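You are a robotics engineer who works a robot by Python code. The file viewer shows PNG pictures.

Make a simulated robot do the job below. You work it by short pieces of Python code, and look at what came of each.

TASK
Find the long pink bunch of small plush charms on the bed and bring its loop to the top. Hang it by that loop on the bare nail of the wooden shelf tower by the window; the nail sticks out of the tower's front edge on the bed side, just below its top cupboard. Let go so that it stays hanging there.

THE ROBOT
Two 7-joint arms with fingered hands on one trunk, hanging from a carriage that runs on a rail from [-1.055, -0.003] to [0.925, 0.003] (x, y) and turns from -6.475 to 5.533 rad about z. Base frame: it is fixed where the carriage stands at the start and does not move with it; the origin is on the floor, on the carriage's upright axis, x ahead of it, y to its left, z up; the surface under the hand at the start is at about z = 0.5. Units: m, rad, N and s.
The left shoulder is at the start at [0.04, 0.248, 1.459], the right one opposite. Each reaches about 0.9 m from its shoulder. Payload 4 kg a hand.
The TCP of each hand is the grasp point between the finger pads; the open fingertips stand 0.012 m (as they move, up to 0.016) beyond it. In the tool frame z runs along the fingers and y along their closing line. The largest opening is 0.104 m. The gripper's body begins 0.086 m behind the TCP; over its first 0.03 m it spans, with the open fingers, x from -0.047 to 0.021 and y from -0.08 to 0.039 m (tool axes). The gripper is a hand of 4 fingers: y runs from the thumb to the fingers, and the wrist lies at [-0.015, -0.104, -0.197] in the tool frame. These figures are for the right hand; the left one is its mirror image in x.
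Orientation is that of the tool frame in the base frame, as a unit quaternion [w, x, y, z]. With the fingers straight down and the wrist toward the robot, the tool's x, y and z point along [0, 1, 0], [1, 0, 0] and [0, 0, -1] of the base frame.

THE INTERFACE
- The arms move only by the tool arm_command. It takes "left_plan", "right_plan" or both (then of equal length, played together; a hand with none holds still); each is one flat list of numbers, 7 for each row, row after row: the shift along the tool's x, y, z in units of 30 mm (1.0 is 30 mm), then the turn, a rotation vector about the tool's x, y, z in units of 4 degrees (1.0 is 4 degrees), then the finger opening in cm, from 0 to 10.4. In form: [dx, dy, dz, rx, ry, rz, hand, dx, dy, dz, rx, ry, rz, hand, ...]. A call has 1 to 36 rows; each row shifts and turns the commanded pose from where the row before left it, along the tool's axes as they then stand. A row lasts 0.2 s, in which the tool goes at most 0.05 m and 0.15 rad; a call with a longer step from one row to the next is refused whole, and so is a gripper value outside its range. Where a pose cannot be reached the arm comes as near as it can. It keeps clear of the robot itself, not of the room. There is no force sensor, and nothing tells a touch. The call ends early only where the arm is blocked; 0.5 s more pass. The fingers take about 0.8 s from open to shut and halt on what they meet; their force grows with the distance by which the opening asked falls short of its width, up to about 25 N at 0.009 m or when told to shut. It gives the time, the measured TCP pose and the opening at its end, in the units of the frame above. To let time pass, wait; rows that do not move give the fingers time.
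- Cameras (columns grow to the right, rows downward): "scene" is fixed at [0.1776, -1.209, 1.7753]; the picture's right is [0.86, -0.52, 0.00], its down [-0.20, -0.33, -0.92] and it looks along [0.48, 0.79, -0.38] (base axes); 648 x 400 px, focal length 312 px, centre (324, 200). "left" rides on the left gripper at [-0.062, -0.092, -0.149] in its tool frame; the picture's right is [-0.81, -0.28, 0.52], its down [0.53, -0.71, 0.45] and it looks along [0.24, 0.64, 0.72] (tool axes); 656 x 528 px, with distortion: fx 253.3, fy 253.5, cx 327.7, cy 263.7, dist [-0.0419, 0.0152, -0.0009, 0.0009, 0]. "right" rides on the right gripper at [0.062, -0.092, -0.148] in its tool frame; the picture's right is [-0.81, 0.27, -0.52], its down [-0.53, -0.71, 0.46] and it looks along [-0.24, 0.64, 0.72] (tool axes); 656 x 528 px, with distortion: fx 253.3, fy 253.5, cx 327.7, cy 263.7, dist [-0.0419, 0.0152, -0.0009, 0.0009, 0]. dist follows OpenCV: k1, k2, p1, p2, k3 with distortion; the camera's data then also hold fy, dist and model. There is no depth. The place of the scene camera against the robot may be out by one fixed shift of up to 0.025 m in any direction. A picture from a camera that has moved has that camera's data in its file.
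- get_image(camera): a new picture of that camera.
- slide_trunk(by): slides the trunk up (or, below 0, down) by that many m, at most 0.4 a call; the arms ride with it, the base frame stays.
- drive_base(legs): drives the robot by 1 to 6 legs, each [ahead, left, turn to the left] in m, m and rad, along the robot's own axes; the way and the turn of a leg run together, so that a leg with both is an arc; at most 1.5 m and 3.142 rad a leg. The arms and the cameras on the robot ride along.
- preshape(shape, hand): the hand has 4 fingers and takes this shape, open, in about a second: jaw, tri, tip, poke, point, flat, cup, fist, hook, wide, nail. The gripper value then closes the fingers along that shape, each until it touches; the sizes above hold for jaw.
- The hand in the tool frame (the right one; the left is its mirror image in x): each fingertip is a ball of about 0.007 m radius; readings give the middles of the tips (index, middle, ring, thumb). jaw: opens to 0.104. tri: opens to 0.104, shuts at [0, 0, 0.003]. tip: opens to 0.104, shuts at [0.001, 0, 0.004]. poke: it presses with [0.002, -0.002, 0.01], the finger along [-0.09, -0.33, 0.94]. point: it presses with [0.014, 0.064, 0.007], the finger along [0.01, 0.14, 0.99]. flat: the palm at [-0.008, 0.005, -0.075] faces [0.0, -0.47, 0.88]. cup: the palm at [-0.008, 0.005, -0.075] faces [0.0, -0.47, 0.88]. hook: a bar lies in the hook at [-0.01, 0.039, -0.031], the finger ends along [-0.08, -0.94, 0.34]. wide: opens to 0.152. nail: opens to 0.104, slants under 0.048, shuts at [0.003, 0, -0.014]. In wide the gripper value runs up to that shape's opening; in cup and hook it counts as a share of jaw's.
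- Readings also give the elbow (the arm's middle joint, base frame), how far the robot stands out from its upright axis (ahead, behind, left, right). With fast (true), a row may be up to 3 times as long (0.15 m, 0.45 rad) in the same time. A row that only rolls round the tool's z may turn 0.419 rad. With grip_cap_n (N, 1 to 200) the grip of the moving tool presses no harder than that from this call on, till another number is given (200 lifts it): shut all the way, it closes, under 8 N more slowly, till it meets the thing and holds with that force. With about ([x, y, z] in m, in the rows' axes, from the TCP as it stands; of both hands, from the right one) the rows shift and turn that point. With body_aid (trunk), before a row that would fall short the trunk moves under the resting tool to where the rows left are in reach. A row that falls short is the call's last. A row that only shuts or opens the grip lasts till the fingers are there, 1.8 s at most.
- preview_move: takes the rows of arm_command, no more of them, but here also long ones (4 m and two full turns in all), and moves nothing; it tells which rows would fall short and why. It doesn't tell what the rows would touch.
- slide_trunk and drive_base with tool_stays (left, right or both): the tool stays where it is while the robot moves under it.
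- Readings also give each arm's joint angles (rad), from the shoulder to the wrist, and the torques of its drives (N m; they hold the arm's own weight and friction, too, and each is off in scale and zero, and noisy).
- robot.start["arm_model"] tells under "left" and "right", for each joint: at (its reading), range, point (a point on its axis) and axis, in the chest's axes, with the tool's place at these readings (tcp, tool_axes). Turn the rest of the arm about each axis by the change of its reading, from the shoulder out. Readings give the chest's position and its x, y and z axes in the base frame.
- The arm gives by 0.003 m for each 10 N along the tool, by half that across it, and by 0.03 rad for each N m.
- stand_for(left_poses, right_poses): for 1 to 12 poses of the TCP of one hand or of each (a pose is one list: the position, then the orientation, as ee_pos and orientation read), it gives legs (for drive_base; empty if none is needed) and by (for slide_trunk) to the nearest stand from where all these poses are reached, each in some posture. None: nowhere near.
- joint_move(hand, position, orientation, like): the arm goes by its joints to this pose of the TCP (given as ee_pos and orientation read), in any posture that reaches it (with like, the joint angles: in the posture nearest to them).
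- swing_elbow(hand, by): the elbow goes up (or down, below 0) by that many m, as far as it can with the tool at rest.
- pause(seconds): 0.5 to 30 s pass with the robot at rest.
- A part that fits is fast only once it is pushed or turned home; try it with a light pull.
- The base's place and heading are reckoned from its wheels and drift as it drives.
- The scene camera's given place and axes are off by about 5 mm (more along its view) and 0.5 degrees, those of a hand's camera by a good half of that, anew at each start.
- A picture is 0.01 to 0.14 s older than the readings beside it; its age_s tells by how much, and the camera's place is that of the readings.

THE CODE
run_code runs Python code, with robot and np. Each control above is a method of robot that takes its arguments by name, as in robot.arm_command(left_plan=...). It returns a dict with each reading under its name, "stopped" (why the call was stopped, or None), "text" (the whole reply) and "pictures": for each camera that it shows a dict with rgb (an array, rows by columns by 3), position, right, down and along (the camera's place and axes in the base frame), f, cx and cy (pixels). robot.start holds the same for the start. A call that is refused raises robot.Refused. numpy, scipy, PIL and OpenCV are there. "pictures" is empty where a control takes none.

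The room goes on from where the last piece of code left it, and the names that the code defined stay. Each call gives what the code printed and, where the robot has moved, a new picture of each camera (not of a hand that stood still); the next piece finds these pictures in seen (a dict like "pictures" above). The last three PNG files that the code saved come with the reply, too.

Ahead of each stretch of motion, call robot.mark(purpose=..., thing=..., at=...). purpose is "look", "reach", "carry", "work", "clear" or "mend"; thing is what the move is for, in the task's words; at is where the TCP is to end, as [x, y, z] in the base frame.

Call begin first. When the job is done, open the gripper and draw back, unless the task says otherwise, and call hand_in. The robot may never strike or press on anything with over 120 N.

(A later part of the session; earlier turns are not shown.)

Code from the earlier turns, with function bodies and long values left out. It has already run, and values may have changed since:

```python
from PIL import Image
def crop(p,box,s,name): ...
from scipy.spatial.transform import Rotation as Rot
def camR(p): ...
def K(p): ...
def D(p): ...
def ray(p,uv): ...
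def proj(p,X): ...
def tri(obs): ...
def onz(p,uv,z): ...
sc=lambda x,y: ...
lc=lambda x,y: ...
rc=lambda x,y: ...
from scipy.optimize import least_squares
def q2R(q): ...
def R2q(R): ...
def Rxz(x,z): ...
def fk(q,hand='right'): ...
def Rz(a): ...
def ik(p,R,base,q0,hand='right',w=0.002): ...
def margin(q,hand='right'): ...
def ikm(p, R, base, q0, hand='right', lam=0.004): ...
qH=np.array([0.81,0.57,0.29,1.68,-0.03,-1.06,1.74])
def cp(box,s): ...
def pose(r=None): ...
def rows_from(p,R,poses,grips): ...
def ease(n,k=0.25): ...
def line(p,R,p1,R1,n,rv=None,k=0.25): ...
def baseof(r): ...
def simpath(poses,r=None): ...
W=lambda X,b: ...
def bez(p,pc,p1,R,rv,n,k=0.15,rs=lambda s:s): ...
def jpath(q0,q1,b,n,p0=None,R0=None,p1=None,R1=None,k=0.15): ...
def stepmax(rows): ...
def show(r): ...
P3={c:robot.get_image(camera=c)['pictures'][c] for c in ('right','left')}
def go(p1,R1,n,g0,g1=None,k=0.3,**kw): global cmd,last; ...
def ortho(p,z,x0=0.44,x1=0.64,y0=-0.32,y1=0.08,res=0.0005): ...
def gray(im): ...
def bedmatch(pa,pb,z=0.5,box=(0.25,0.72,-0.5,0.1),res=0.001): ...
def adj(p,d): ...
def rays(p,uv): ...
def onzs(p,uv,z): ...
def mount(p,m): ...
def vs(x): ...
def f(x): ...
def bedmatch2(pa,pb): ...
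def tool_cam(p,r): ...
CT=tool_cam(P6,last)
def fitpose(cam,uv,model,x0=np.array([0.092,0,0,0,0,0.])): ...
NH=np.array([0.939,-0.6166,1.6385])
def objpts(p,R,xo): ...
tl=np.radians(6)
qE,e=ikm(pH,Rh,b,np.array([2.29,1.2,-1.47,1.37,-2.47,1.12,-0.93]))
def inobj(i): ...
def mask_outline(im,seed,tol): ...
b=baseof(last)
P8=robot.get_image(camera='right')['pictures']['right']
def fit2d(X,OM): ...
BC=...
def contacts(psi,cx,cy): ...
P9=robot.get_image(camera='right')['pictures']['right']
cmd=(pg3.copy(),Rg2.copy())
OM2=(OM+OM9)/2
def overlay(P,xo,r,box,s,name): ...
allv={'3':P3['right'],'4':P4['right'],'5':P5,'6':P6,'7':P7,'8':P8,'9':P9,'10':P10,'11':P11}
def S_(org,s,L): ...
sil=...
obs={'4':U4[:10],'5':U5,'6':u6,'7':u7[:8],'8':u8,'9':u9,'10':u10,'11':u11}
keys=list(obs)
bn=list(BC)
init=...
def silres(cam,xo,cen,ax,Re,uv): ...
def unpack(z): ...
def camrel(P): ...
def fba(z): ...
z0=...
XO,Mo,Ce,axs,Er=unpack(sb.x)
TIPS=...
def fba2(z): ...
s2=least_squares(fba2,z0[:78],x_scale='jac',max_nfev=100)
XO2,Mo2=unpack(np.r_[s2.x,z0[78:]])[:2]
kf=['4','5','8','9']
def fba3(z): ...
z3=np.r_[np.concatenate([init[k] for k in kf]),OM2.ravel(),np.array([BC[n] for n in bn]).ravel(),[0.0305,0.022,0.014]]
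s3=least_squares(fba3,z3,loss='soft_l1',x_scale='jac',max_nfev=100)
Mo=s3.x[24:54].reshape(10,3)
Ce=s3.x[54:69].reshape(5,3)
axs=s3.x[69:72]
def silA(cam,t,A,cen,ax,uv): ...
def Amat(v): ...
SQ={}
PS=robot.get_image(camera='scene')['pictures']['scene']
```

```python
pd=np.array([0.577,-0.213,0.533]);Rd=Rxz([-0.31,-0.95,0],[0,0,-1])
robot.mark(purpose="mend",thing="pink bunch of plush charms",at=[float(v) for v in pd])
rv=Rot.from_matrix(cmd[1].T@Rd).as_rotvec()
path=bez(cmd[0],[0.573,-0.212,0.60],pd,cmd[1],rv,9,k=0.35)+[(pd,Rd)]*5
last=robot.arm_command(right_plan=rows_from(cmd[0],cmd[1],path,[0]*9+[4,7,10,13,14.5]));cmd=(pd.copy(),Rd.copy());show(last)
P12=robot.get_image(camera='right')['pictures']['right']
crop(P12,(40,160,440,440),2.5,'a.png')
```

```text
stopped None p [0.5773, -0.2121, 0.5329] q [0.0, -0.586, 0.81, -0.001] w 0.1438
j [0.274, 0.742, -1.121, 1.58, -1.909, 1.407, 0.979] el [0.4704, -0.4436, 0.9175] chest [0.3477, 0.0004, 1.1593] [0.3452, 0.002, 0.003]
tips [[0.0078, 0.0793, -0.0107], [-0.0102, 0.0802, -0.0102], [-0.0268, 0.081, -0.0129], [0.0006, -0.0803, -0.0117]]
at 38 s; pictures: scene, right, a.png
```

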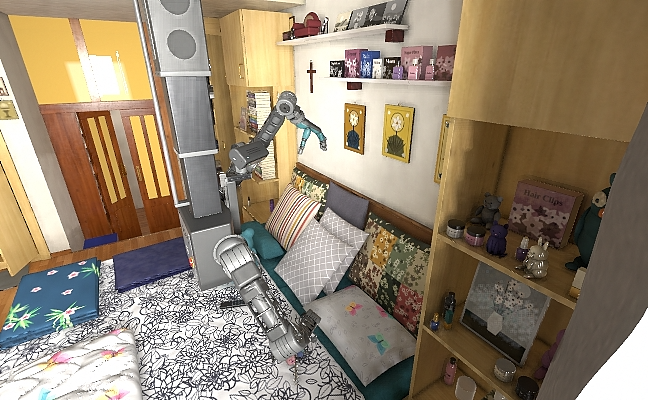

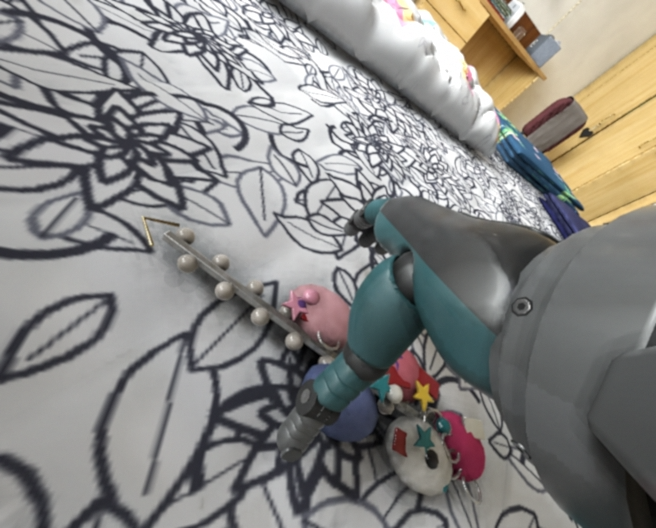

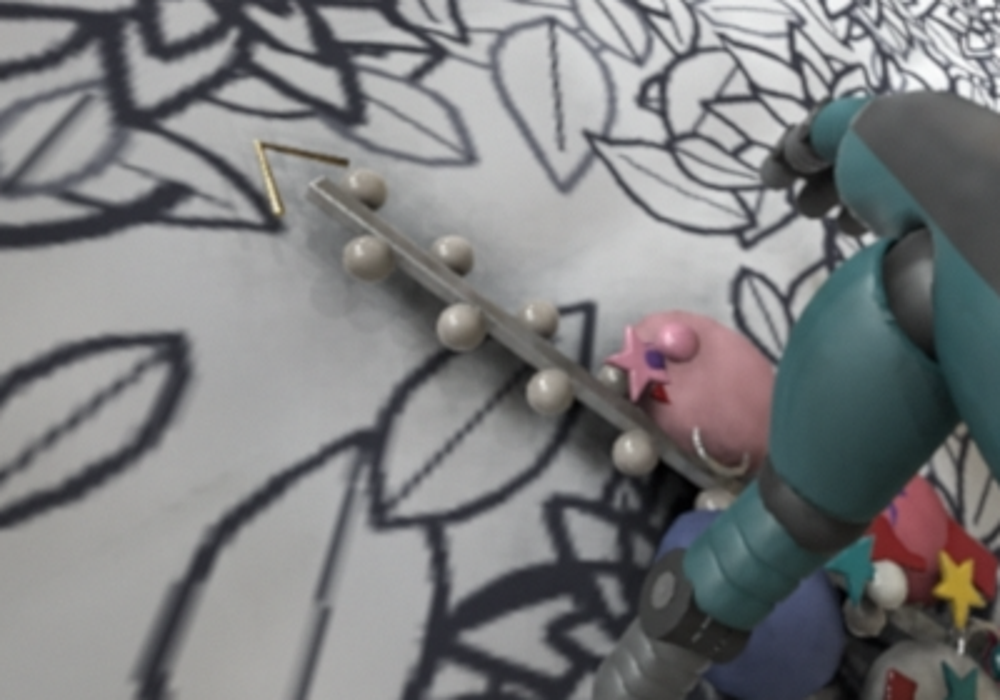

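```python
r12=last
crop(P12,(130,200,310,360),6,'a.png')
crop(P12,(275,270,495,510),4.5,'b.png')
PL12=robot.get_image(camera='left')['pictures']['left']
crop(PL12,(480,400,656,528),5,'c.png')
```

```text
at 38 s; pictures: a.png, b.png, c.png
```

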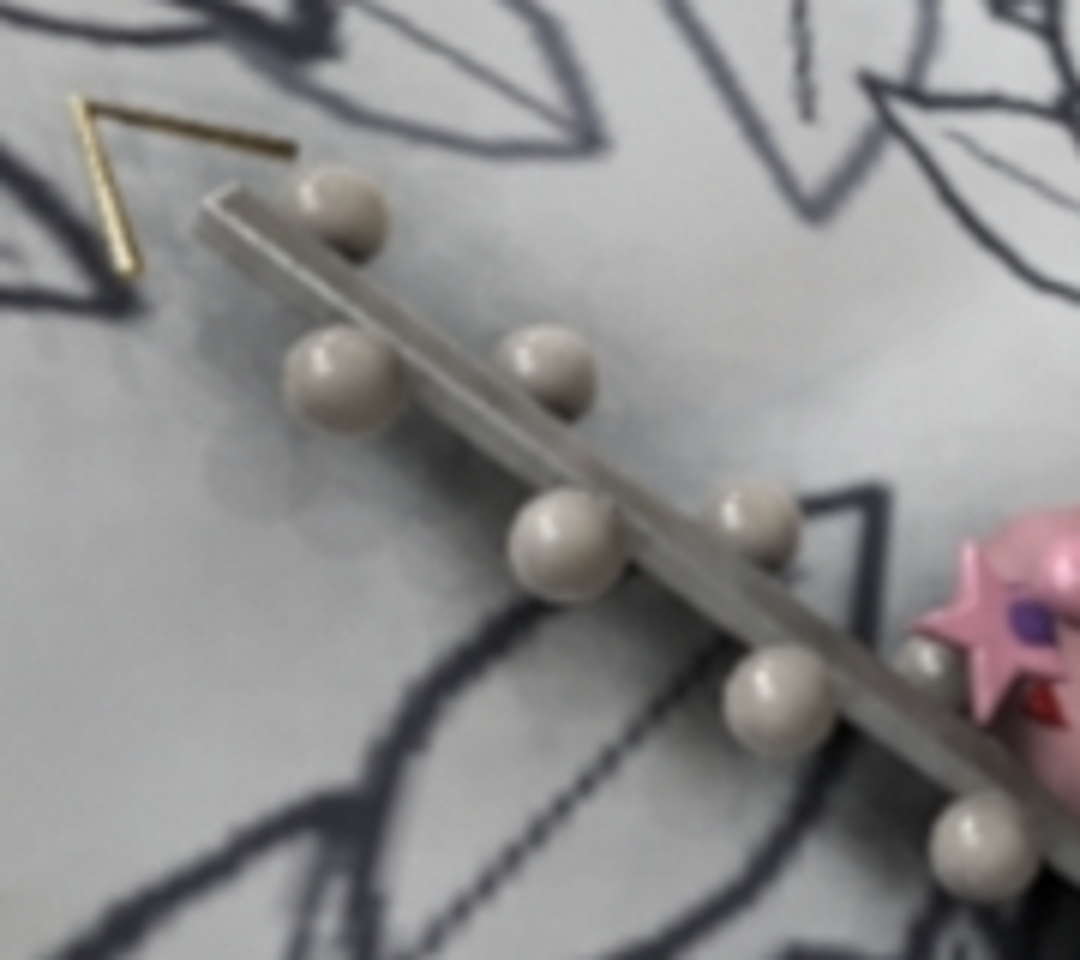

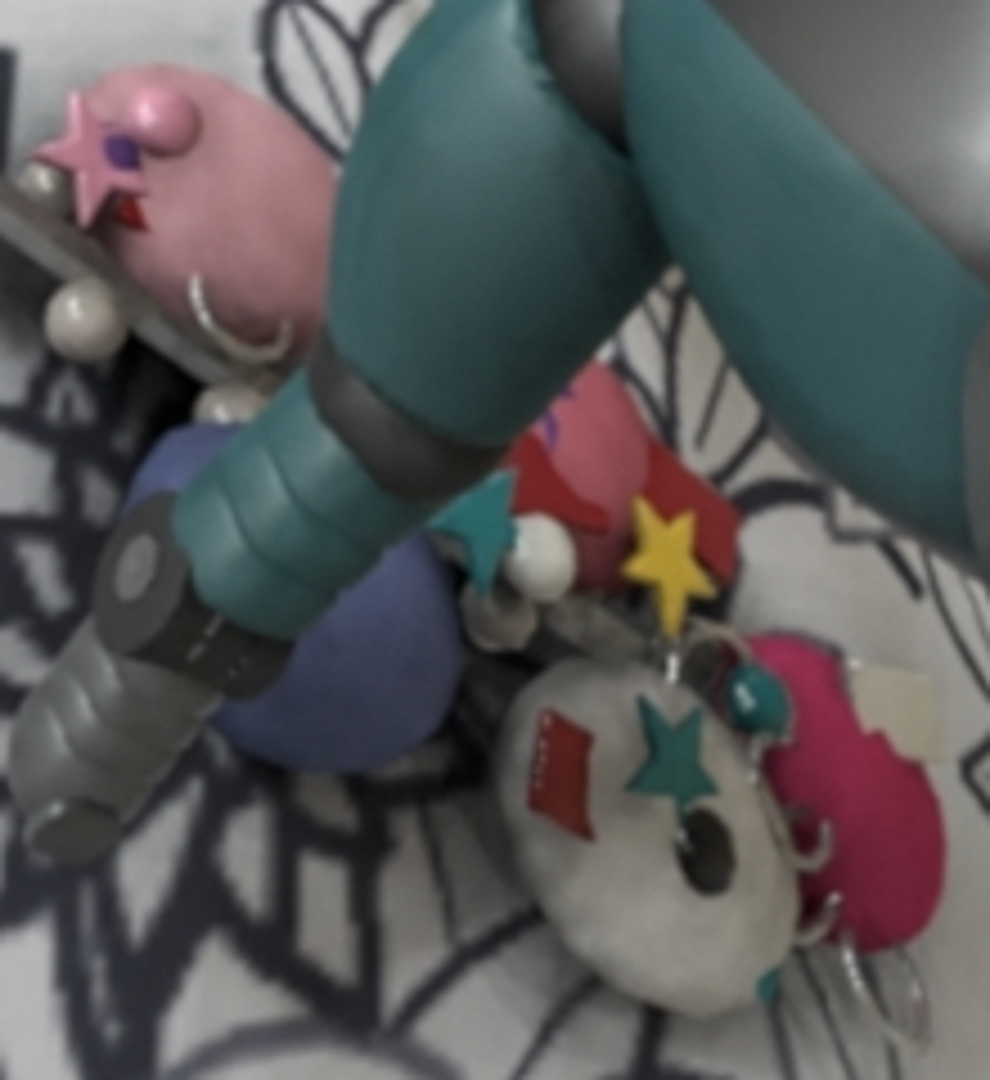

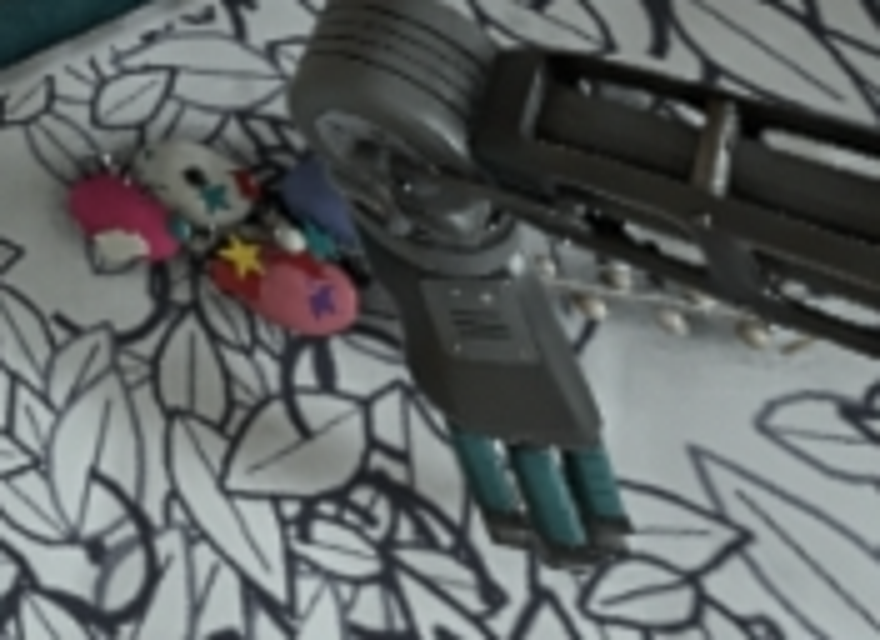

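```python
allv['12']=P12
obs['12']=S_((130,200),6,[(78,100),(131,275),(297,152),(222,208),(338,213),(345,380),(546,371),(567,545),(755,525),(779,699)])
sil['12']={'pink':S_((275,270),4.5,[(95,85),(150,62),(210,75),(280,115),(335,165)]),
'blue':S_((275,270),4.5,[(125,495),(150,445),(195,425),(215,725),(270,762),(350,775),(420,745),(460,680),(455,580)]),
'white':S_((275,270),4.5,[(497,760),(520,695),(570,657),(520,860),(580,950),(660,1005),(730,1013),(790,950)]),
'mag':S_((275,270),4.5,[(760,632),(810,640),(940,820),(940,900),(900,945),(860,950)])}
init['12']=np.r_[0.12,0.01,0.01,(Rot.from_rotvec([0,0,0.2])*Rot.from_rotvec([np.pi-0.01,0,0])).as_rotvec()]
kf=['4','5','8','9','12']
def un4(z):
    n=6*len(kf);return {k:z[6*i:6*i+6] for i,k in enumerate(kf)},z[n:n+30].reshape(10,3),z[n+30:n+45].reshape(5,3),z[n+45:n+48]*(1+z[n+48:n+53])[:,None],z[n+48:n+53]
def fba4(z):
    XO,Mo,Ce,ax,sc_=un4(z);res=[]
    for k in kf:
        w=np.ones((10,1));w[3]=0.2
        res.append(((proj(CT,XO[k][:3]+Rot.from_rotvec(XO[k][3:]).apply(Mo))-obs[k])*w/0.4).ravel())
        for b_,uv in sil[k].items(): j=bn.index(b_);res.append(silres(CT,XO[k],Ce[j],ax[j],np.eye(3),uv)/0.7)
    (t8,R8),(t9,R9)=camrel(P8),camrel(P9)
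    for pt in ([0,0,0],[-0.15,0,0],[-0.1,0.05,0]):
        res.append((t8+R8@(XO['8'][:3]+Rot.from_rotvec(XO['8'][3:]).apply(pt))-t9-R9@(XO['9'][:3]+Rot.from_rotvec(XO['9'][3:]).apply(pt)))/0.001)
    res.append(Mo[0]/1e-5);res.append([Mo[4:,1].mean()/1e-5,Mo[4::2,2].mean()/1e-5,Mo[5::2,2].mean()/1e-5]);res.append((Ce-np.array([BC[n] for n in bn])).ravel()/0.01);res.append(sc_/0.05)
    return np.concatenate(res)
z4=np.r_[np.concatenate([init[k] for k in kf]),OM2.ravel(),np.array([BC[n] for n in bn]).ravel(),[0.0305,0.022,0.012],np.zeros(5)]
s4=least_squares(fba4,z4,loss='soft_l1',x_scale='jac',max_nfev=100);print(np.sqrt(np.mean(s4.fun**2)))
XO,Mo,Ce,AX,sc_=un4(s4.x);print(Mo*1000,Ce*1000,AX*1000)
for k in kf:
    t,Rt=camrel(allv[k]);Ro=Rt@Rot.from_rotvec(XO[k][3:]).as_matrix();o=t+Rt@XO[k][:3]
    print(k,o,'tilt',np.degrees(Ro[2,:2]).round(1),'heading',Ro[:,0].round(3),'charm z',(o+Ce@Ro.T)[:,2])
print(o+Ce@Ro.T)
for z in (0.52,):print(onz(P12,obs['12'][0],z))
```

```text
0.8823831337064029
[[ -0.      -0.      -0.    ]
 [-17.6133  10.8695  -0.457 ]
 [-17.6552 -11.0933   1.0027]
 [-18.2295  -0.0991  -0.2351]
 [-25.6137  -7.5707  -0.7073]
 [-39.7757   6.9397  -1.4475]
 [-53.8507  -7.5825  -0.1085]
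 [-68.6528   8.3738   1.8063]
 [-82.4478  -7.2069   0.8159]
 [-96.5217   7.0468  -0.3588]] [[-134.7351  -23.6146   -1.0611]
 [-172.0696   20.5709   -3.2291]
 [-208.0742  -23.9149   -1.2559]
 [-243.8966   19.8072   -3.3922]
 [-279.2072   -2.8732   -3.497 ]] [[30.0845 21.9231 12.3006]
 [29.6223 21.5863 12.1117]
 [30.1117 21.943  12.3118]
 [29.405  21.4279 12.0228]
 [29.8135 21.7257 12.1899]]
4 [ 0.5425 -0.2789  0.5236] tilt [-0.3 -0.8] heading [-0.001 -1.    -0.006] charm z [0.5258 0.5275 0.5264 0.5281 0.5288]
5 [ 0.5526 -0.3037  0.5248] tilt [-1.   1.4] heading [ 0.001 -1.    -0.017] charm z [0.5275 0.5314 0.529  0.5328 0.533 ]
8 [ 0.5305 -0.3021  0.5249] tilt [-0.4 -0.3] heading [-0.182 -0.983 -0.007] charm z [0.527  0.5292 0.5277 0.5299 0.5303]
9 [ 0.5314 -0.3021  0.5258] tilt [-0.1 -0.7] heading [-0.173 -0.985 -0.002] charm z [0.5274 0.5291 0.5277 0.5293 0.5298]
12 [ 0.5382 -0.3406  0.5218] tilt [-1.9  1.5] heading [-0.445 -0.895 -0.033] charm z [0.5245 0.5247 0.5268 0.5269 0.5274]
[[ 0.577  -0.2094  0.5245]
 [ 0.6332 -0.1957  0.5247]
 [ 0.6093 -0.1437  0.5268]
 [ 0.6645 -0.131   0.5269]
 [ 0.6599 -0.0893  0.5274]]
[ 0.537  -0.3411  0.52  ]
at 38 s; pictures: none, as the robot has not moved
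```

```python
FL=np.diag([1,-1,-1.])
MoF=Mo@FL;CeF=Ce@FL
BC0=dict(BC);BC={n:list(CeF[i]) for i,n in enumerate(bn)}
for ps in (-15,-20,-25,-30,-35):
    for cx in (-0.142,-0.147,-0.152): print(ps,cx,[(a_[:2],b_,float(c_),d_) for a_,b_,c_,d_ in contacts(np.radians(ps),cx,0.0015)])
Rh0=Rot.from_rotvec([0,tl,0]).as_matrix()@Rxz([0,0,1],[1,0,0])
for ps in (-25,):
    Rh2=Rh0@Rot.from_rotvec([0,0,np.radians(ps)]).as_matrix();hv=0.137*np.array([np.cos(np.radians(ps)),-np.sin(np.radians(ps)),0])
    for dx in (-0.09,0.015):
        pp=NH+[dx,0,0]-Rh2@hv;print(pp,ikm(pp,Rh2,b,qE),ikm(pp,Rh2,b,qH))
```

```text
-15 -0.142 [('th', 'blue', 0.0495, 36), ('in', 'pink', 0.0525, 0), ('mi', 'pink', 0.0495, 21), ('ri', 'pink', 0.038, 49)]
-15 -0.147 [('th', 'blue', 0.051, 30), ('in', 'pink', 0.0535, 5), ('mi', 'pink', 0.0485, 27), ('ri', 'pink', 0.0325, 64)]
-15 -0.152 [('th', 'blue', 0.052, 22), ('in', 'pink', 0.054, 11), ('mi', 'pink', 0.047, 35), ('ri', 'red', 0.025, -53)]
-20 -0.142 [('th', 'blue', 0.0525, 35), ('in', 'pink', 0.053, 0), ('mi', 'pink', 0.05, 21), ('ri', 'pink', 0.039, 46)]
-20 -0.147 [('th', 'blue', 0.0535, 29), ('in', 'pink', 0.0545, 6), ('mi', 'pink', 0.05, 25), ('ri', 'pink', 0.035, 58)]
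-20 -0.152 [('th', 'blue', 0.054, 23), ('in', 'pink', 0.0555, 11), ('mi', 'pink', 0.049, 33), ('ri', 'red', 0.02, -55)]
-25 -0.142 [('th', 'blue', 0.0555, 32), ('in', 'pink', 0.0535, -3), ('mi', 'pink', 0.051, 20), ('ri', 'pink', 0.0405, 44)]
-25 -0.147 [('th', 'blue', 0.056, 26), ('in', 'pink', 0.0555, 4), ('mi', 'pink', 0.051, 26), ('ri', 'pink', 0.037, 55)]
-25 -0.152 [('th', 'blue', 0.056, 20), ('in', 'pink', 0.057, 11), ('mi', 'pink', 0.0505, 32), ('ri', 'pink', 0.031, 69)]
-30 -0.142 [('th', 'blue', 0.0585, 31), ('in', 'pink', 0.054, -5), ('mi', 'pink', 0.0515, 18), ('ri', 'pink', 0.041, 43)]
-30 -0.147 [('th', 'blue', 0.0585, 24), ('in', 'pink', 0.0565, 1), ('mi', 'pink', 0.052, 25), ('ri', 'pink', 0.039, 51)]
-30 -0.152 [('th', 'blue', 0.058, 20), ('in', 'pink', 0.0585, 9), ('mi', 'pink', 0.0525, 32), ('ri', 'pink', 0.035, 63)]
-35 -0.142 [('th', 'blue', 0.0615, 30), ('in', 'pink', 0.054, -7), ('mi', 'pink', 0.052, 18), ('ri', 'pink', 0.042, 41)]
-35 -0.147 [('th', 'blue', 0.061, 23), ('in', 'pink', 0.057, -1), ('mi', 'pink', 0.0535, 24), ('ri', 'pink', 0.041, 49)]
-35 -0.152 [('th', 'blue', 0.0595, 17), ('in', 'pink', 0.0595, 5), ('mi', 'pink', 0.054, 31), ('ri', 'pink', 0.038, 58)]
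[ 0.8347 -0.6166  1.5023] (array([ 2.1731,  1.5383, -1.2671,  1.7478, -2.4699,  1.0347, -1.3576]), np.float64(5.4577023456311684e-05)) (array([ 1.1173,  1.2158,  0.0474,  1.7477,  0.5066, -1.2114,  1.4929]), np.float64(2.5750452481353158e-06))
[ 0.9397 -0.6166  1.5023] (array([ 2.228 ,  1.3144, -1.4927,  1.4731, -2.5859,  0.8947, -1.227 ]), np.float64(7.39443965643507e-05)) (array([ 1.3415,  0.7639,  0.0434,  1.4732,  0.1614, -1.1218,  1.2273]), np.float64(3.0596257854899133e-07))
at 38 s; pictures: none, as the robot has not moved
```

```python
t,Rt=camrel(P12);Ro=Rt@Rot.from_rotvec(XO['12'][3:]).as_matrix()@FL;o12=t+Rt@XO['12'][:3]
RobjF=Rxz([Ro[0,0],Ro[1,0],0],[0,0,-1])
psi=np.radians(-28)
pg4=o12+Ro@[-0.147,0.0015,0];pg4[2]=0.531;Rg4=RobjF@Rot.from_rotvec([0,0,psi]).as_matrix();print(pg4,Rg4)
robot.mark(purpose="reach",thing="pink bunch of plush charms",at=[float(v) for v in pg4])
path=[(pp+np.array([0,0,0.008*np.sin(np.pi*(i+1)/6)]),RR) for i,(pp,RR) in enumerate(line(cmd[0],cmd[1],pg4,Rg4,6,k=0.3))]
last=robot.arm_command(right_plan=rows_from(cmd[0],cmd[1],path,[14.5,14.5,14.5,13.8,13.0,12.4]));cmd=(pg4.copy(),Rg4.copy());show(last)
P13=robot.get_image(camera='right')['pictures']['right'];r13=last
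crop(P13,(180,120,360,310),5.5,'a.png')
crop(P13,(275,240,495,510),4,'b.png')
```

```text
[ 0.6022 -0.2083  0.531 ] [[ 0.0278 -0.9996  0.    ]
 [-0.9996 -0.0278  0.    ]
 [ 0.      0.     -1.    ]]
stopped None p [0.6026, -0.2076, 0.5334] q [0.0, 0.717, -0.697, 0.0] w 0.127
j [0.4, 0.639, -1.229, 1.489, -1.993, 1.557, 0.761] el [0.5053, -0.4177, 0.9079] chest [0.3477, 0.0005, 1.1594] [0.3452, 0.002, 0.003]
tips [[0.0058, 0.0685, -0.0026], [-0.011, 0.0692, -0.0019], [-0.0268, 0.0699, -0.0058], [-0.0002, -0.0713, -0.0052]]
at 40 s; pictures: scene, right, a.png, b.png
```

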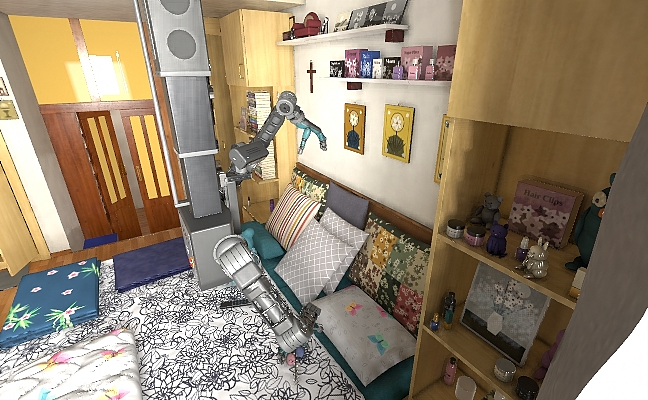

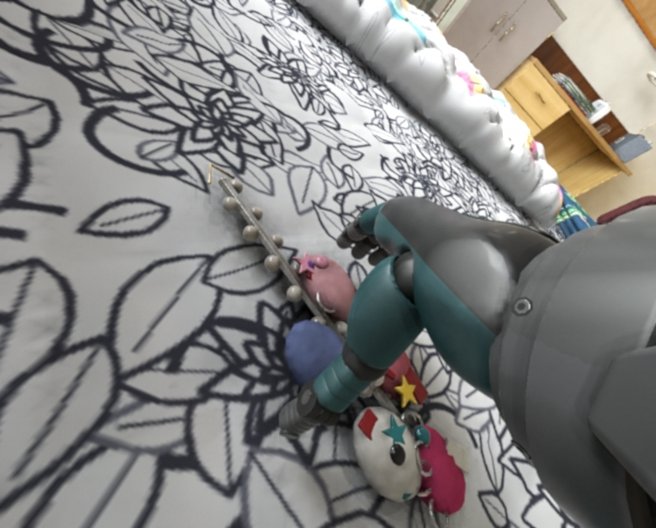

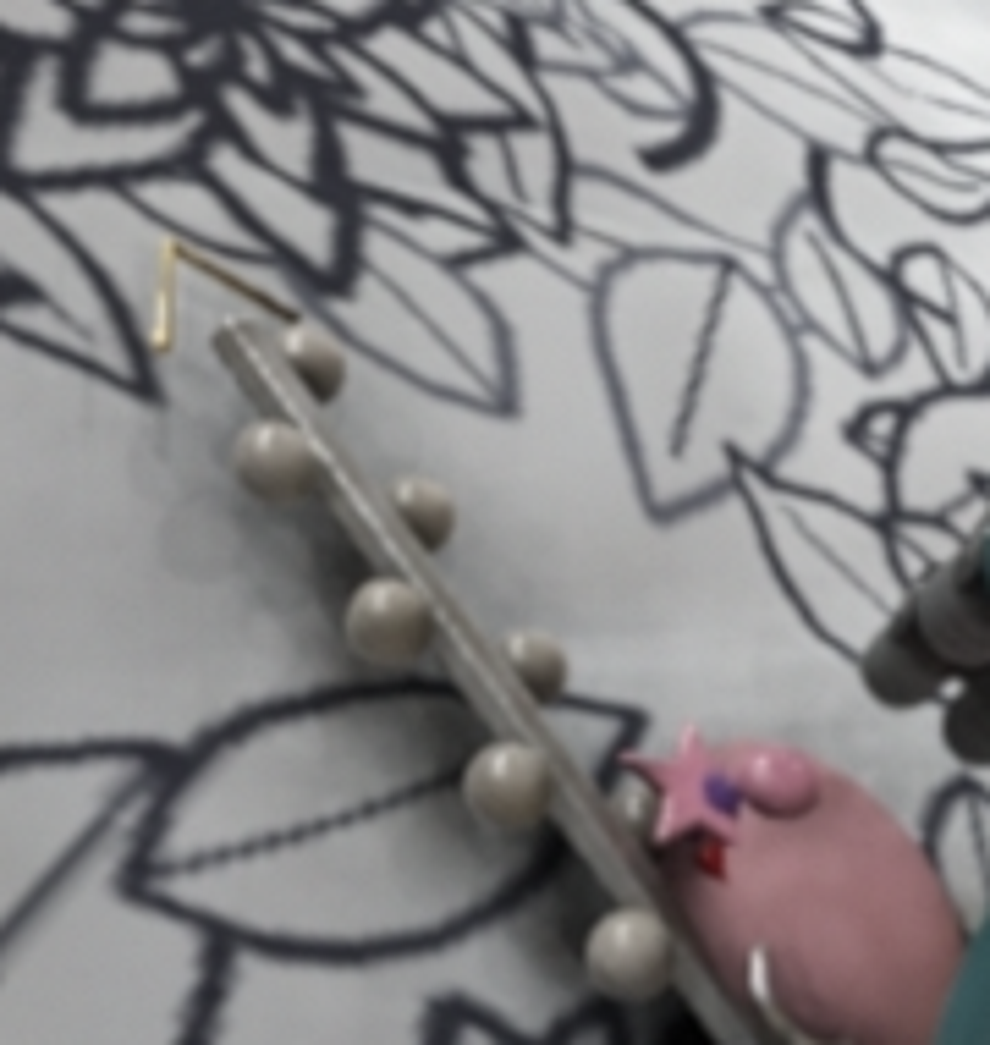

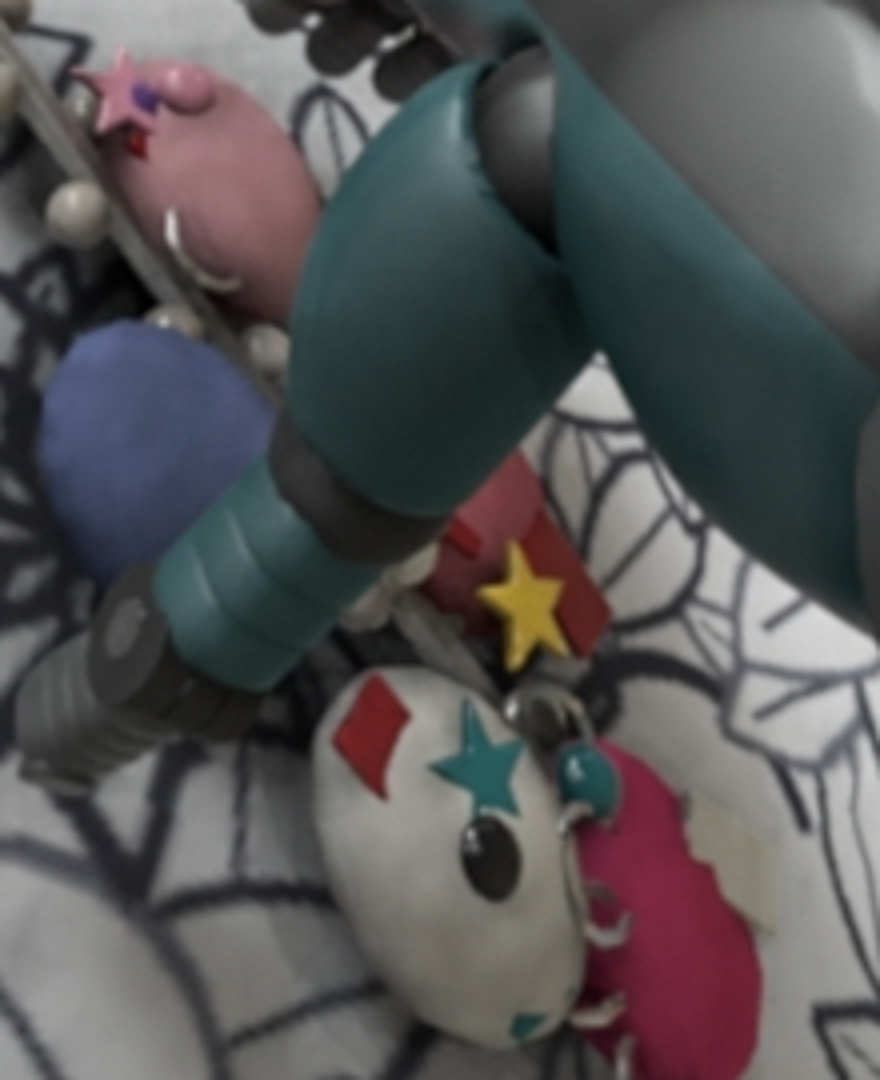

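```python
allv['13']=P13
obs['13']=S_((180,120),5.5,[(171,243),(159,351),(297,317),(232,332),(307,363),(274,461),(420,512),(387,622),(531,667),(508,785)])
sil['13']={'pink':S_((275,240),4,[(215,72),(260,110),(300,160),(322,210)]),
'blue':S_((275,240),4,[(38,450),(45,395),(75,345),(120,322),(190,340),(240,372),(275,415),(60,520),(100,582)]),
'white':S_((275,240),4,[(313,760),(330,700),(375,668),(430,670),(325,850),(365,945),(430,1018),(495,1048),(555,1030)]),
'mag':S_((275,240),4,[(610,742),(660,778),(758,980),(755,1040)])}
init['13']=np.r_[0.13,0.07,0.01,(Rot.from_rotvec([0,0,0.49])*Rot.from_rotvec([np.pi-0.01,0,0])).as_rotvec()]
# refine the camera poses with the bed pattern
vk=['4','5','8','9','12','13'];views=[P3['right']]+[allv[k] for k in vk]
def bedmatch3(pa,pb):
    ua,ub=bedmatch(pa,pb,z=0.508,box=(0.3,0.75,-0.5,0.0))
    ok=np.ones(len(ua),bool)
    for P_,u_ in ((pa,ua),(pb,ub)):
        X=onzs(P_,u_,0.508);ok&=~((X[:,0]>0.49)&(X[:,0]<0.72)&(X[:,1]>-0.36)&(X[:,0]-0.6-0.5*(X[:,1]+0.3)<0.03))
    return ua[ok],ub[ok]
M={k:bedmatch3(views[k[0]],views[k[1]]) for k in [(0,1),(1,2),(0,2),(2,3),(3,4),(1,4),(3,5),(5,6),(3,6),(0,5),(4,5)]}
print({k:len(v[0]) for k,v in M.items()})
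sol=least_squares(f,np.r_[0.508,np.zeros(6+6*len(views))],loss='cauchy',x_scale=0.001,max_nfev=40)
xb=sol.x;print('bed',xb[0],'mount',xb[1:7]);print(xb[7:].reshape(-1,6),np.median(np.abs(f(xb))))
VB=dict(zip(vk,vs(xb)[1:]))
kf=vk
def fba5(z):
    XO,Mo,Ce,ax,sc_=un4(z);res=[]
    for k in kf:
        w=np.ones((10,1));w[3]=0.2
        res.append(((proj(CT,XO[k][:3]+Rot.from_rotvec(XO[k][3:]).apply(Mo))-obs[k])*w/0.4).ravel())
        for b_,uv in sil[k].items(): j=bn.index(b_);res.append(silres(CT,XO[k],Ce[j],ax[j],np.eye(3),uv)/0.7)
    for ka,kb in (('8','9'),('12','13')):
        (t8,R8),(t9,R9)=camrel(VB[ka]),camrel(VB[kb])
        for pt in ([0,0,0],[-0.2,0,0],[-0.1,0.05,0]):
            res.append((t8+R8@(XO[ka][:3]+Rot.from_rotvec(XO[ka][3:]).apply(pt))-t9-R9@(XO[kb][:3]+Rot.from_rotvec(XO[kb][3:]).apply(pt)))/0.0003)
    res.append(Mo[0]/1e-5);res.append([Mo[4:,1].mean()/1e-5,Mo[4::2,2].mean()/1e-5,Mo[5::2,2].mean()/1e-5]);res.append((Ce-np.array([BC0[n] for n in bn])).ravel()/0.01);res.append(sc_/0.05)
    return np.concatenate(res)
z5=np.r_[np.concatenate([XO[k] if k in XO else init[k] for k in kf]),Mo.ravel(),Ce.ravel(),[0.03,0.022,0.012],np.zeros(5)]
s5=least_squares(fba5,z5,loss='soft_l1',x_scale='jac',max_nfev=100);print(np.sqrt(np.mean(s5.fun**2)))
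XO,Mo,Ce,AX,sc_=un4(s5.x);print(Mo*1000,Ce*1000,AX*1000)
for k in kf:
    t,Rt=camrel(VB[k]);Ro=Rt@Rot.from_rotvec(XO[k][3:]).as_matrix();o=t+Rt@XO[k][:3]
    print(k,o,'tilt',np.degrees(Ro[2,:2]).round(1),'heading',Ro[:,0].round(3),'charm z',(o+Ce@Ro.T)[:,2],'tcp',t)
print('charms in tool',XO['13'][:3]+Rot.from_rotvec(XO['13'][3:]).apply(Ce))
```

```text
{(0, 1): 139, (1, 2): 133, (0, 2): 132, (2, 3): 132, (3, 4): 27, (1, 4): 35, (3, 5): 105, (5, 6): 130, (3, 6): 147, (0, 5): 128, (4, 5): 66}
bed 0.5096646433511304 mount [ 0.0004  0.0014 -0.0003 -0.0015 -0.0076  0.0011]
[[-0.0003 -0.0007 -0.0001 -0.0016  0.0005 -0.    ]
 [-0.0007  0.0011  0.0004  0.0005 -0.0006 -0.0016]
 [ 0.0013  0.0018 -0.0007  0.0001  0.0004 -0.0027]
 [ 0.0001 -0.0008 -0.     -0.0003 -0.0001  0.0011]
 [ 0.0004 -0.0003 -0.0008 -0.0013 -0.0046  0.0014]
 [-0.0001 -0.0002  0.0003  0.0019 -0.0004 -0.0009]
 [-0.0001  0.0012  0.0005 -0.0013  0.0005  0.0014]] 0.45101894635706685
0.9101877204955151
[[ -0.      -0.0001   0.    ]
 [-17.2154  10.8339  -0.3845]
 [-17.1529 -10.795    0.8682]
 [-17.6739   0.2422   0.336 ]
 [-24.8562  -7.1102  -0.1119]
 [-38.8563   7.2963  -0.3913]
 [-52.659   -7.4705  -0.1669]
 [-67.1235   7.7446   0.8479]
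 [-80.777   -7.3168   0.2791]
 [-94.7401   6.8571  -0.457 ]] [[-132.7568  -23.2365   -1.0334]
 [-170.444    20.5331   -2.4385]
 [-206.7529  -23.6074   -0.9389]
 [-244.2868   19.617    -3.0308]
 [-280.5192   -2.6435   -3.1935]] [[30.0005 21.6042 12.2853]
 [29.9434 21.5631 12.2619]
 [30.3296 21.8412 12.4201]
 [30.1936 21.7432 12.3644]
 [30.229  21.7687 12.3789]]
4 [ 0.5458 -0.2771  0.528 ] tilt [ 0.9 -0.6] heading [ 0.006 -1.     0.016] charm z [0.5272 0.5275 0.5259 0.5269 0.5268] tcp [ 0.5343 -0.1871  0.5724]
5 [ 0.5574 -0.3009  0.527 ] tilt [0.  1.5] heading [ 0.007 -1.     0.001] charm z [0.5274 0.5299 0.5272 0.5304 0.53  ] tcp [ 0.5448 -0.2105  0.5241]
8 [ 0.5354 -0.3026  0.5281] tilt [ 0.9 -0.4] heading [-0.167 -0.986  0.015] charm z [0.5272 0.5277 0.526  0.5272 0.5269] tcp [ 0.5578 -0.2155  0.5247]
9 [ 0.5356 -0.3027  0.5281] tilt [ 1.  -0.2] heading [-0.166 -0.986  0.017] charm z [0.527  0.5276 0.5256 0.5269 0.5266] tcp [ 0.5606 -0.1551  0.5251]
12 [ 0.5419 -0.3402  0.5247] tilt [-0.6  0.5] heading [-0.436 -0.9   -0.011] charm z [0.5248 0.5242 0.5257 0.5244 0.5244] tcp [ 0.5779 -0.2131  0.5308]
13 [ 0.542  -0.3402  0.5246] tilt [-0.6  0.6] heading [-0.436 -0.9   -0.011] charm z [0.5248 0.5242 0.5257 0.5244 0.5244] tcp [ 0.6035 -0.2078  0.5299]
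charms in tool [[ 0.002   0.0246  0.005 ]
 [-0.0112 -0.0316  0.0057]
 [-0.0638 -0.0092  0.0038]
 [-0.0771 -0.0649  0.0052]
 [-0.1195 -0.0619  0.0048]]
at 40 s; pictures: none, as the robot has not moved
```

```python
pg5=cmd[0]+cmd[1]@[0,-0.003,0.0015];Rg5=cmd[1]@Rot.from_rotvec([0,np.radians(8),0]).as_matrix()
robot.mark(purpose="reach",thing="pink bunch of plush charms",at=[float(v) for v in pg5])
path=line(cmd[0],cmd[1],pg5,Rg5,3,k=0.3)+[(pg5,Rg5)]*3
last=robot.arm_command(right_plan=rows_from(cmd[0],cmd[1],path,[12.1,11.8,11.4,10.9,0,0]),grip_cap_n=15);cmd=(pg5.copy(),Rg5.copy());show(last)
P14=robot.get_image(camera='right')['pictures']['right'];r14=last
crop(P14,(180,120,360,310),5.5,'a.png')
crop(P14,(275,240,495,510),4,'b.png')
```

```text
stopped None p [0.6059, -0.2088, 0.5302] q [0.047, 0.714, -0.696, 0.053] w 0.0895
j [0.431, 0.578, -1.274, 1.449, -2.068, 1.623, 0.883] el [0.5187, -0.4009, 0.9031] chest [0.3478, 0.0003, 1.1594] [0.3452, 0.002, 0.003]
tips [[0.0062, 0.0535, 0.0042], [-0.0116, 0.0485, 0.0039], [-0.0268, 0.0476, 0.0005], [0.0012, -0.0493, 0.0037]]
at 43 s; pictures: scene, right, a.png, b.png
```

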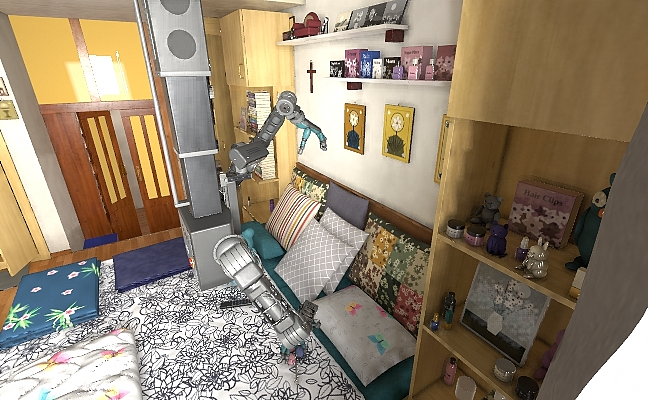

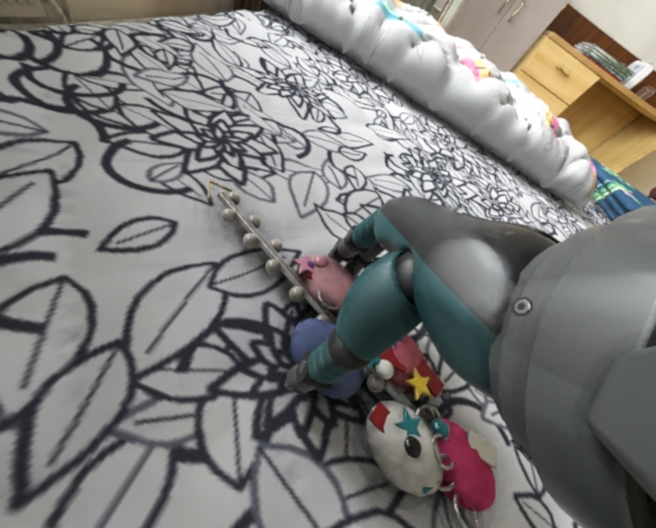

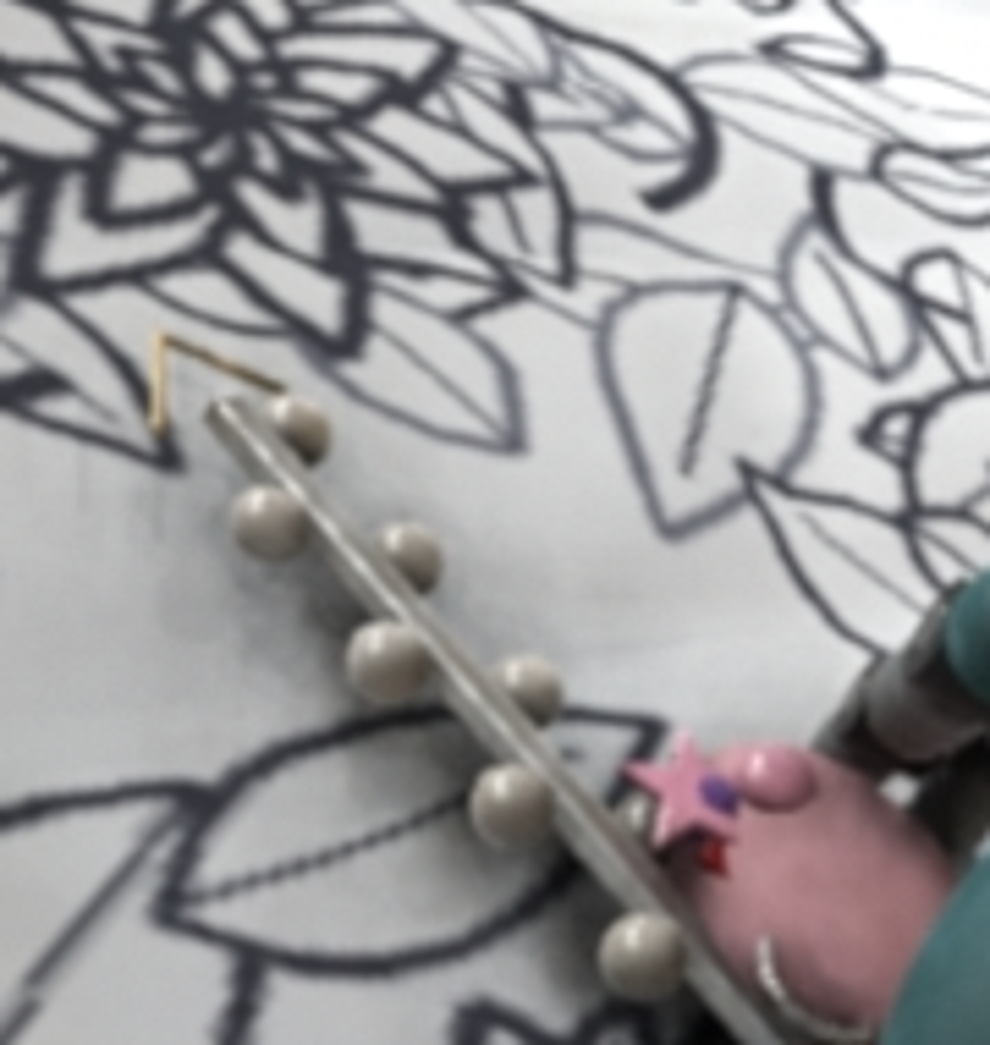

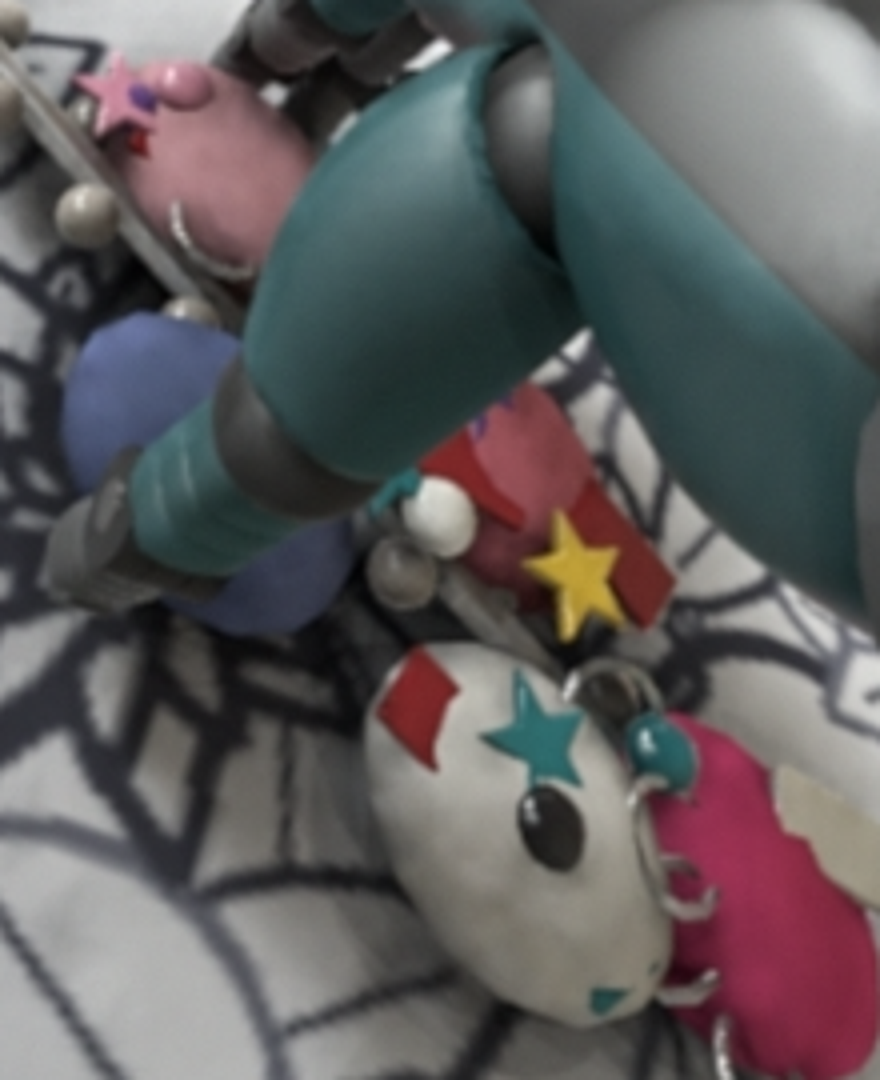

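```python
def fitsq(uv,sl,x0,verbose=True,tips=None):
    def AA(v): return Rot.from_rotvec(v[3:6]).as_matrix()@np.diag([1+v[8],v[6],v[7]])
    def ff(v):
        A=AA(v);n=len(uv);w=np.ones((n,1));w[3]=0.2
        res=[((proj(CT,v[:3]+Mo[:n]@A.T)-uv)*w/0.4).ravel()]
        for b_,u_ in sl.items(): j=bn.index(b_);res.append(silA(CT,v[:3],A,Ce[j],AX[j],u_)/0.7)
        res.append([(v[6]-1)/0.2,(v[7]-1)/0.2,v[8]/0.001]);return np.concatenate(res)
    s=least_squares(ff,np.r_[x0[:6],0.97,1,0],loss='soft_l1',x_scale='jac');v=s.x
    Ro=Rot.from_rotvec(v[3:6]).as_matrix()@FL
    print('rms',round(np.sqrt(np.mean(s.fun**2)),2),'apex',v[:3],'rot',np.degrees(Rot.from_matrix(Ro).as_rotvec()),'scale',v[6:]);print(np.round(s.fun[:2*len(uv)]*0.4,1))
    if tips is not None: print('tips',((np.array(tips)-v[:3])@Ro*1000).round(0).tolist())
    return v,Ro
u14=S_((180,120),5.5,[(162,338),(158,437),(283,388),(222,410),(296,430),(270,523),(407,560),(386,661),(526,689),(511,805)])
s14={'pink':S_((275,240),4,[(225,68),(270,108),(315,160)]),
'blue':S_((275,240),4,[(63,420),(72,365),(105,325),(150,312),(210,325),(78,485),(190,615),(250,636),(315,615),(350,560)]),
'white':S_((275,240),4,[(362,730),(380,672),(425,643),(480,645),(375,815),(425,910),(500,990),(580,1025),(640,1008)]),
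'mag':S_((275,240),4,[(680,713),(735,742),(878,980),(868,1050)])}
v14,Ro14=fitsq(u14,s14,XO['13'],tips=last['right_fingertips'])
```

```text
rms 0.78 apex [0.1285 0.0658 0.0243] rot [-2.4951 -9.1208 26.3402] scale [0.9654 1.0608 0.    ]
[-0.1 -0.2  0.8 -0.7  0.6  0.2  0.2  0.1 -0.2  0.6 -0.2  0.6 -0.  -0.4 -0.2 -0.3 -0.3  0.2 -0.1 -0.2]
tips [[-116.0, 44.0, 0.0], [-134.0, 47.0, 3.0], [-149.0, 54.0, 2.0], [-167.0, -46.0, -0.0]]
at 43 s; pictures: none, as the robot has not moved
```

```python
robot.mark(purpose="carry",thing="pink bunch of plush charms",at=[0.83,-0.62,1.5])
Rw=cmd[1]@Ro14
p1=cmd[0]+[0.005,-0.02,0.115];R1=Rot.from_rotvec(Rw[:,1]*np.radians(22)).as_matrix()@cmd[1]
print((R1@Ro14)[:,0])
go(p1,R1,8,0.0,k=0.4)
P15=robot.get_image(camera='right')['pictures']['right'];r15=last
crop(P15,(180,120,360,310),5.5,'a.png')
```

```text
[-0.3869 -0.8501  0.3572]
stopped None p [0.6107, -0.2273, 0.6443] q [0.228, 0.701, -0.666, 0.112] w 0.0401
j [0.721, 0.571, -1.508, 1.557, -1.778, 1.967, 1.236] el [0.5794, -0.3933, 0.9423] chest [0.3472, 0.001, 1.1585] [0.3452, 0.002, 0.003]
tips [[0.0063, 0.0355, 0.0044], [-0.0111, 0.0267, 0.0037], [-0.0271, 0.0321, 0.0], [-0.0001, -0.0206, 0.0027]]
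at 46 s; pictures: scene, right, a.png
```

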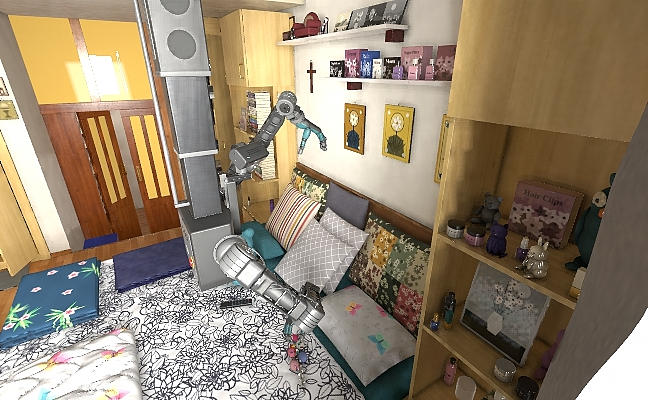

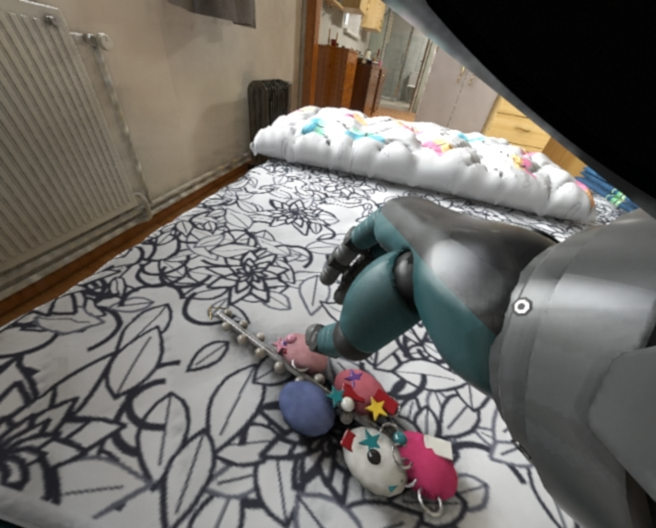

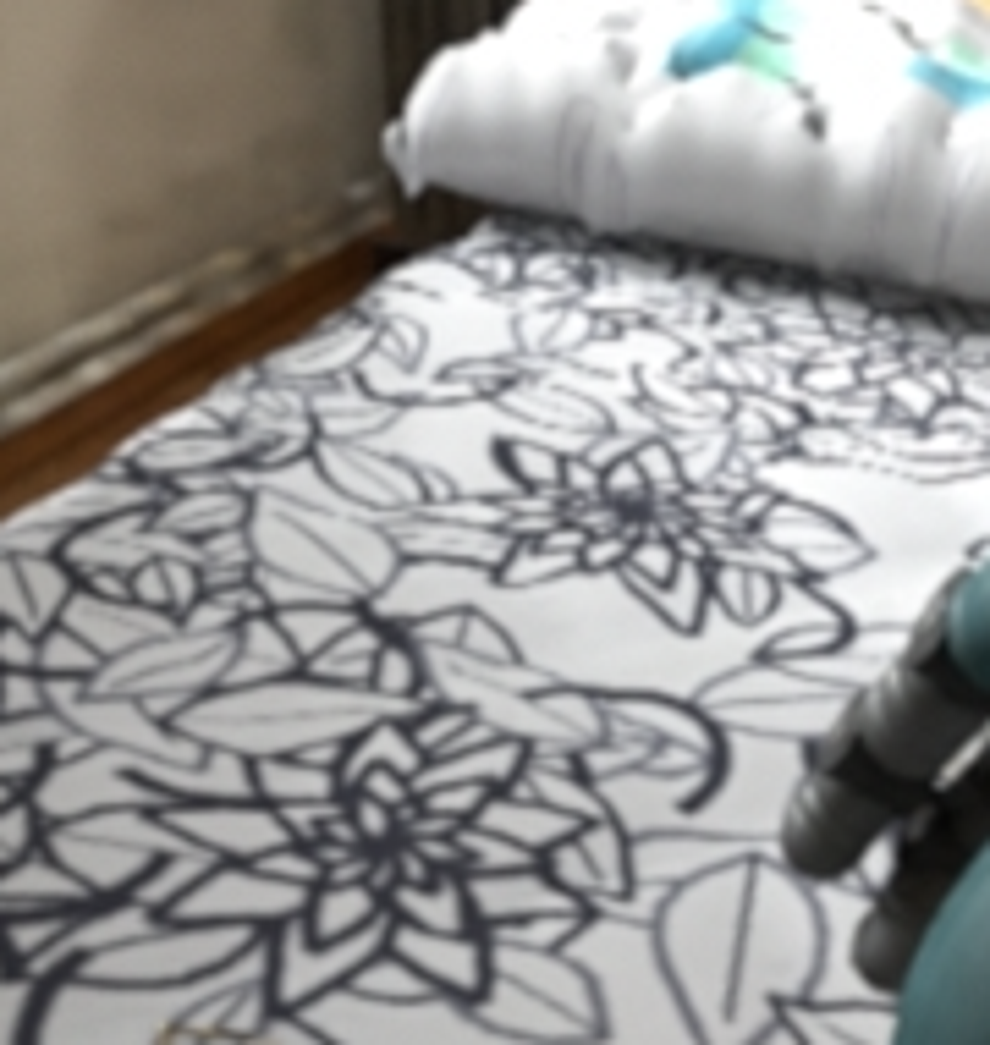

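```python
rr=robot.get_image(camera='right');P15b=rr['pictures']['right'];print(rr['text'])
crop(P15b,(195,290,345,400),7,'a.png')
crop(P15b,(260,320,480,528),4.5,'b.png')
t,Rt=camrel(P15b)
Image.fromarray(np.vstack([ortho(P13,0.525,0.5,0.74,-0.40,0.0,0.0005),ortho(P15b,0.525,0.5,0.74,-0.40,0.0,0.0005)])).save('c.png')
print(r14['right_joint torques'],r13['right_joint torques'],r15['right_joint torques'])
```

```text
taken
[7.92, 1.43, 2.5, 4.45, 0.55, 0.14, -0.08] [8.54, 2.18, 2.79, 4.75, 0.53, 0.22, -0.02] [11.63, 0.53, 3.56, 3.94, 0.65, 0.48, -0.08]
at 47 s; pictures: a.png, b.png, c.png
```

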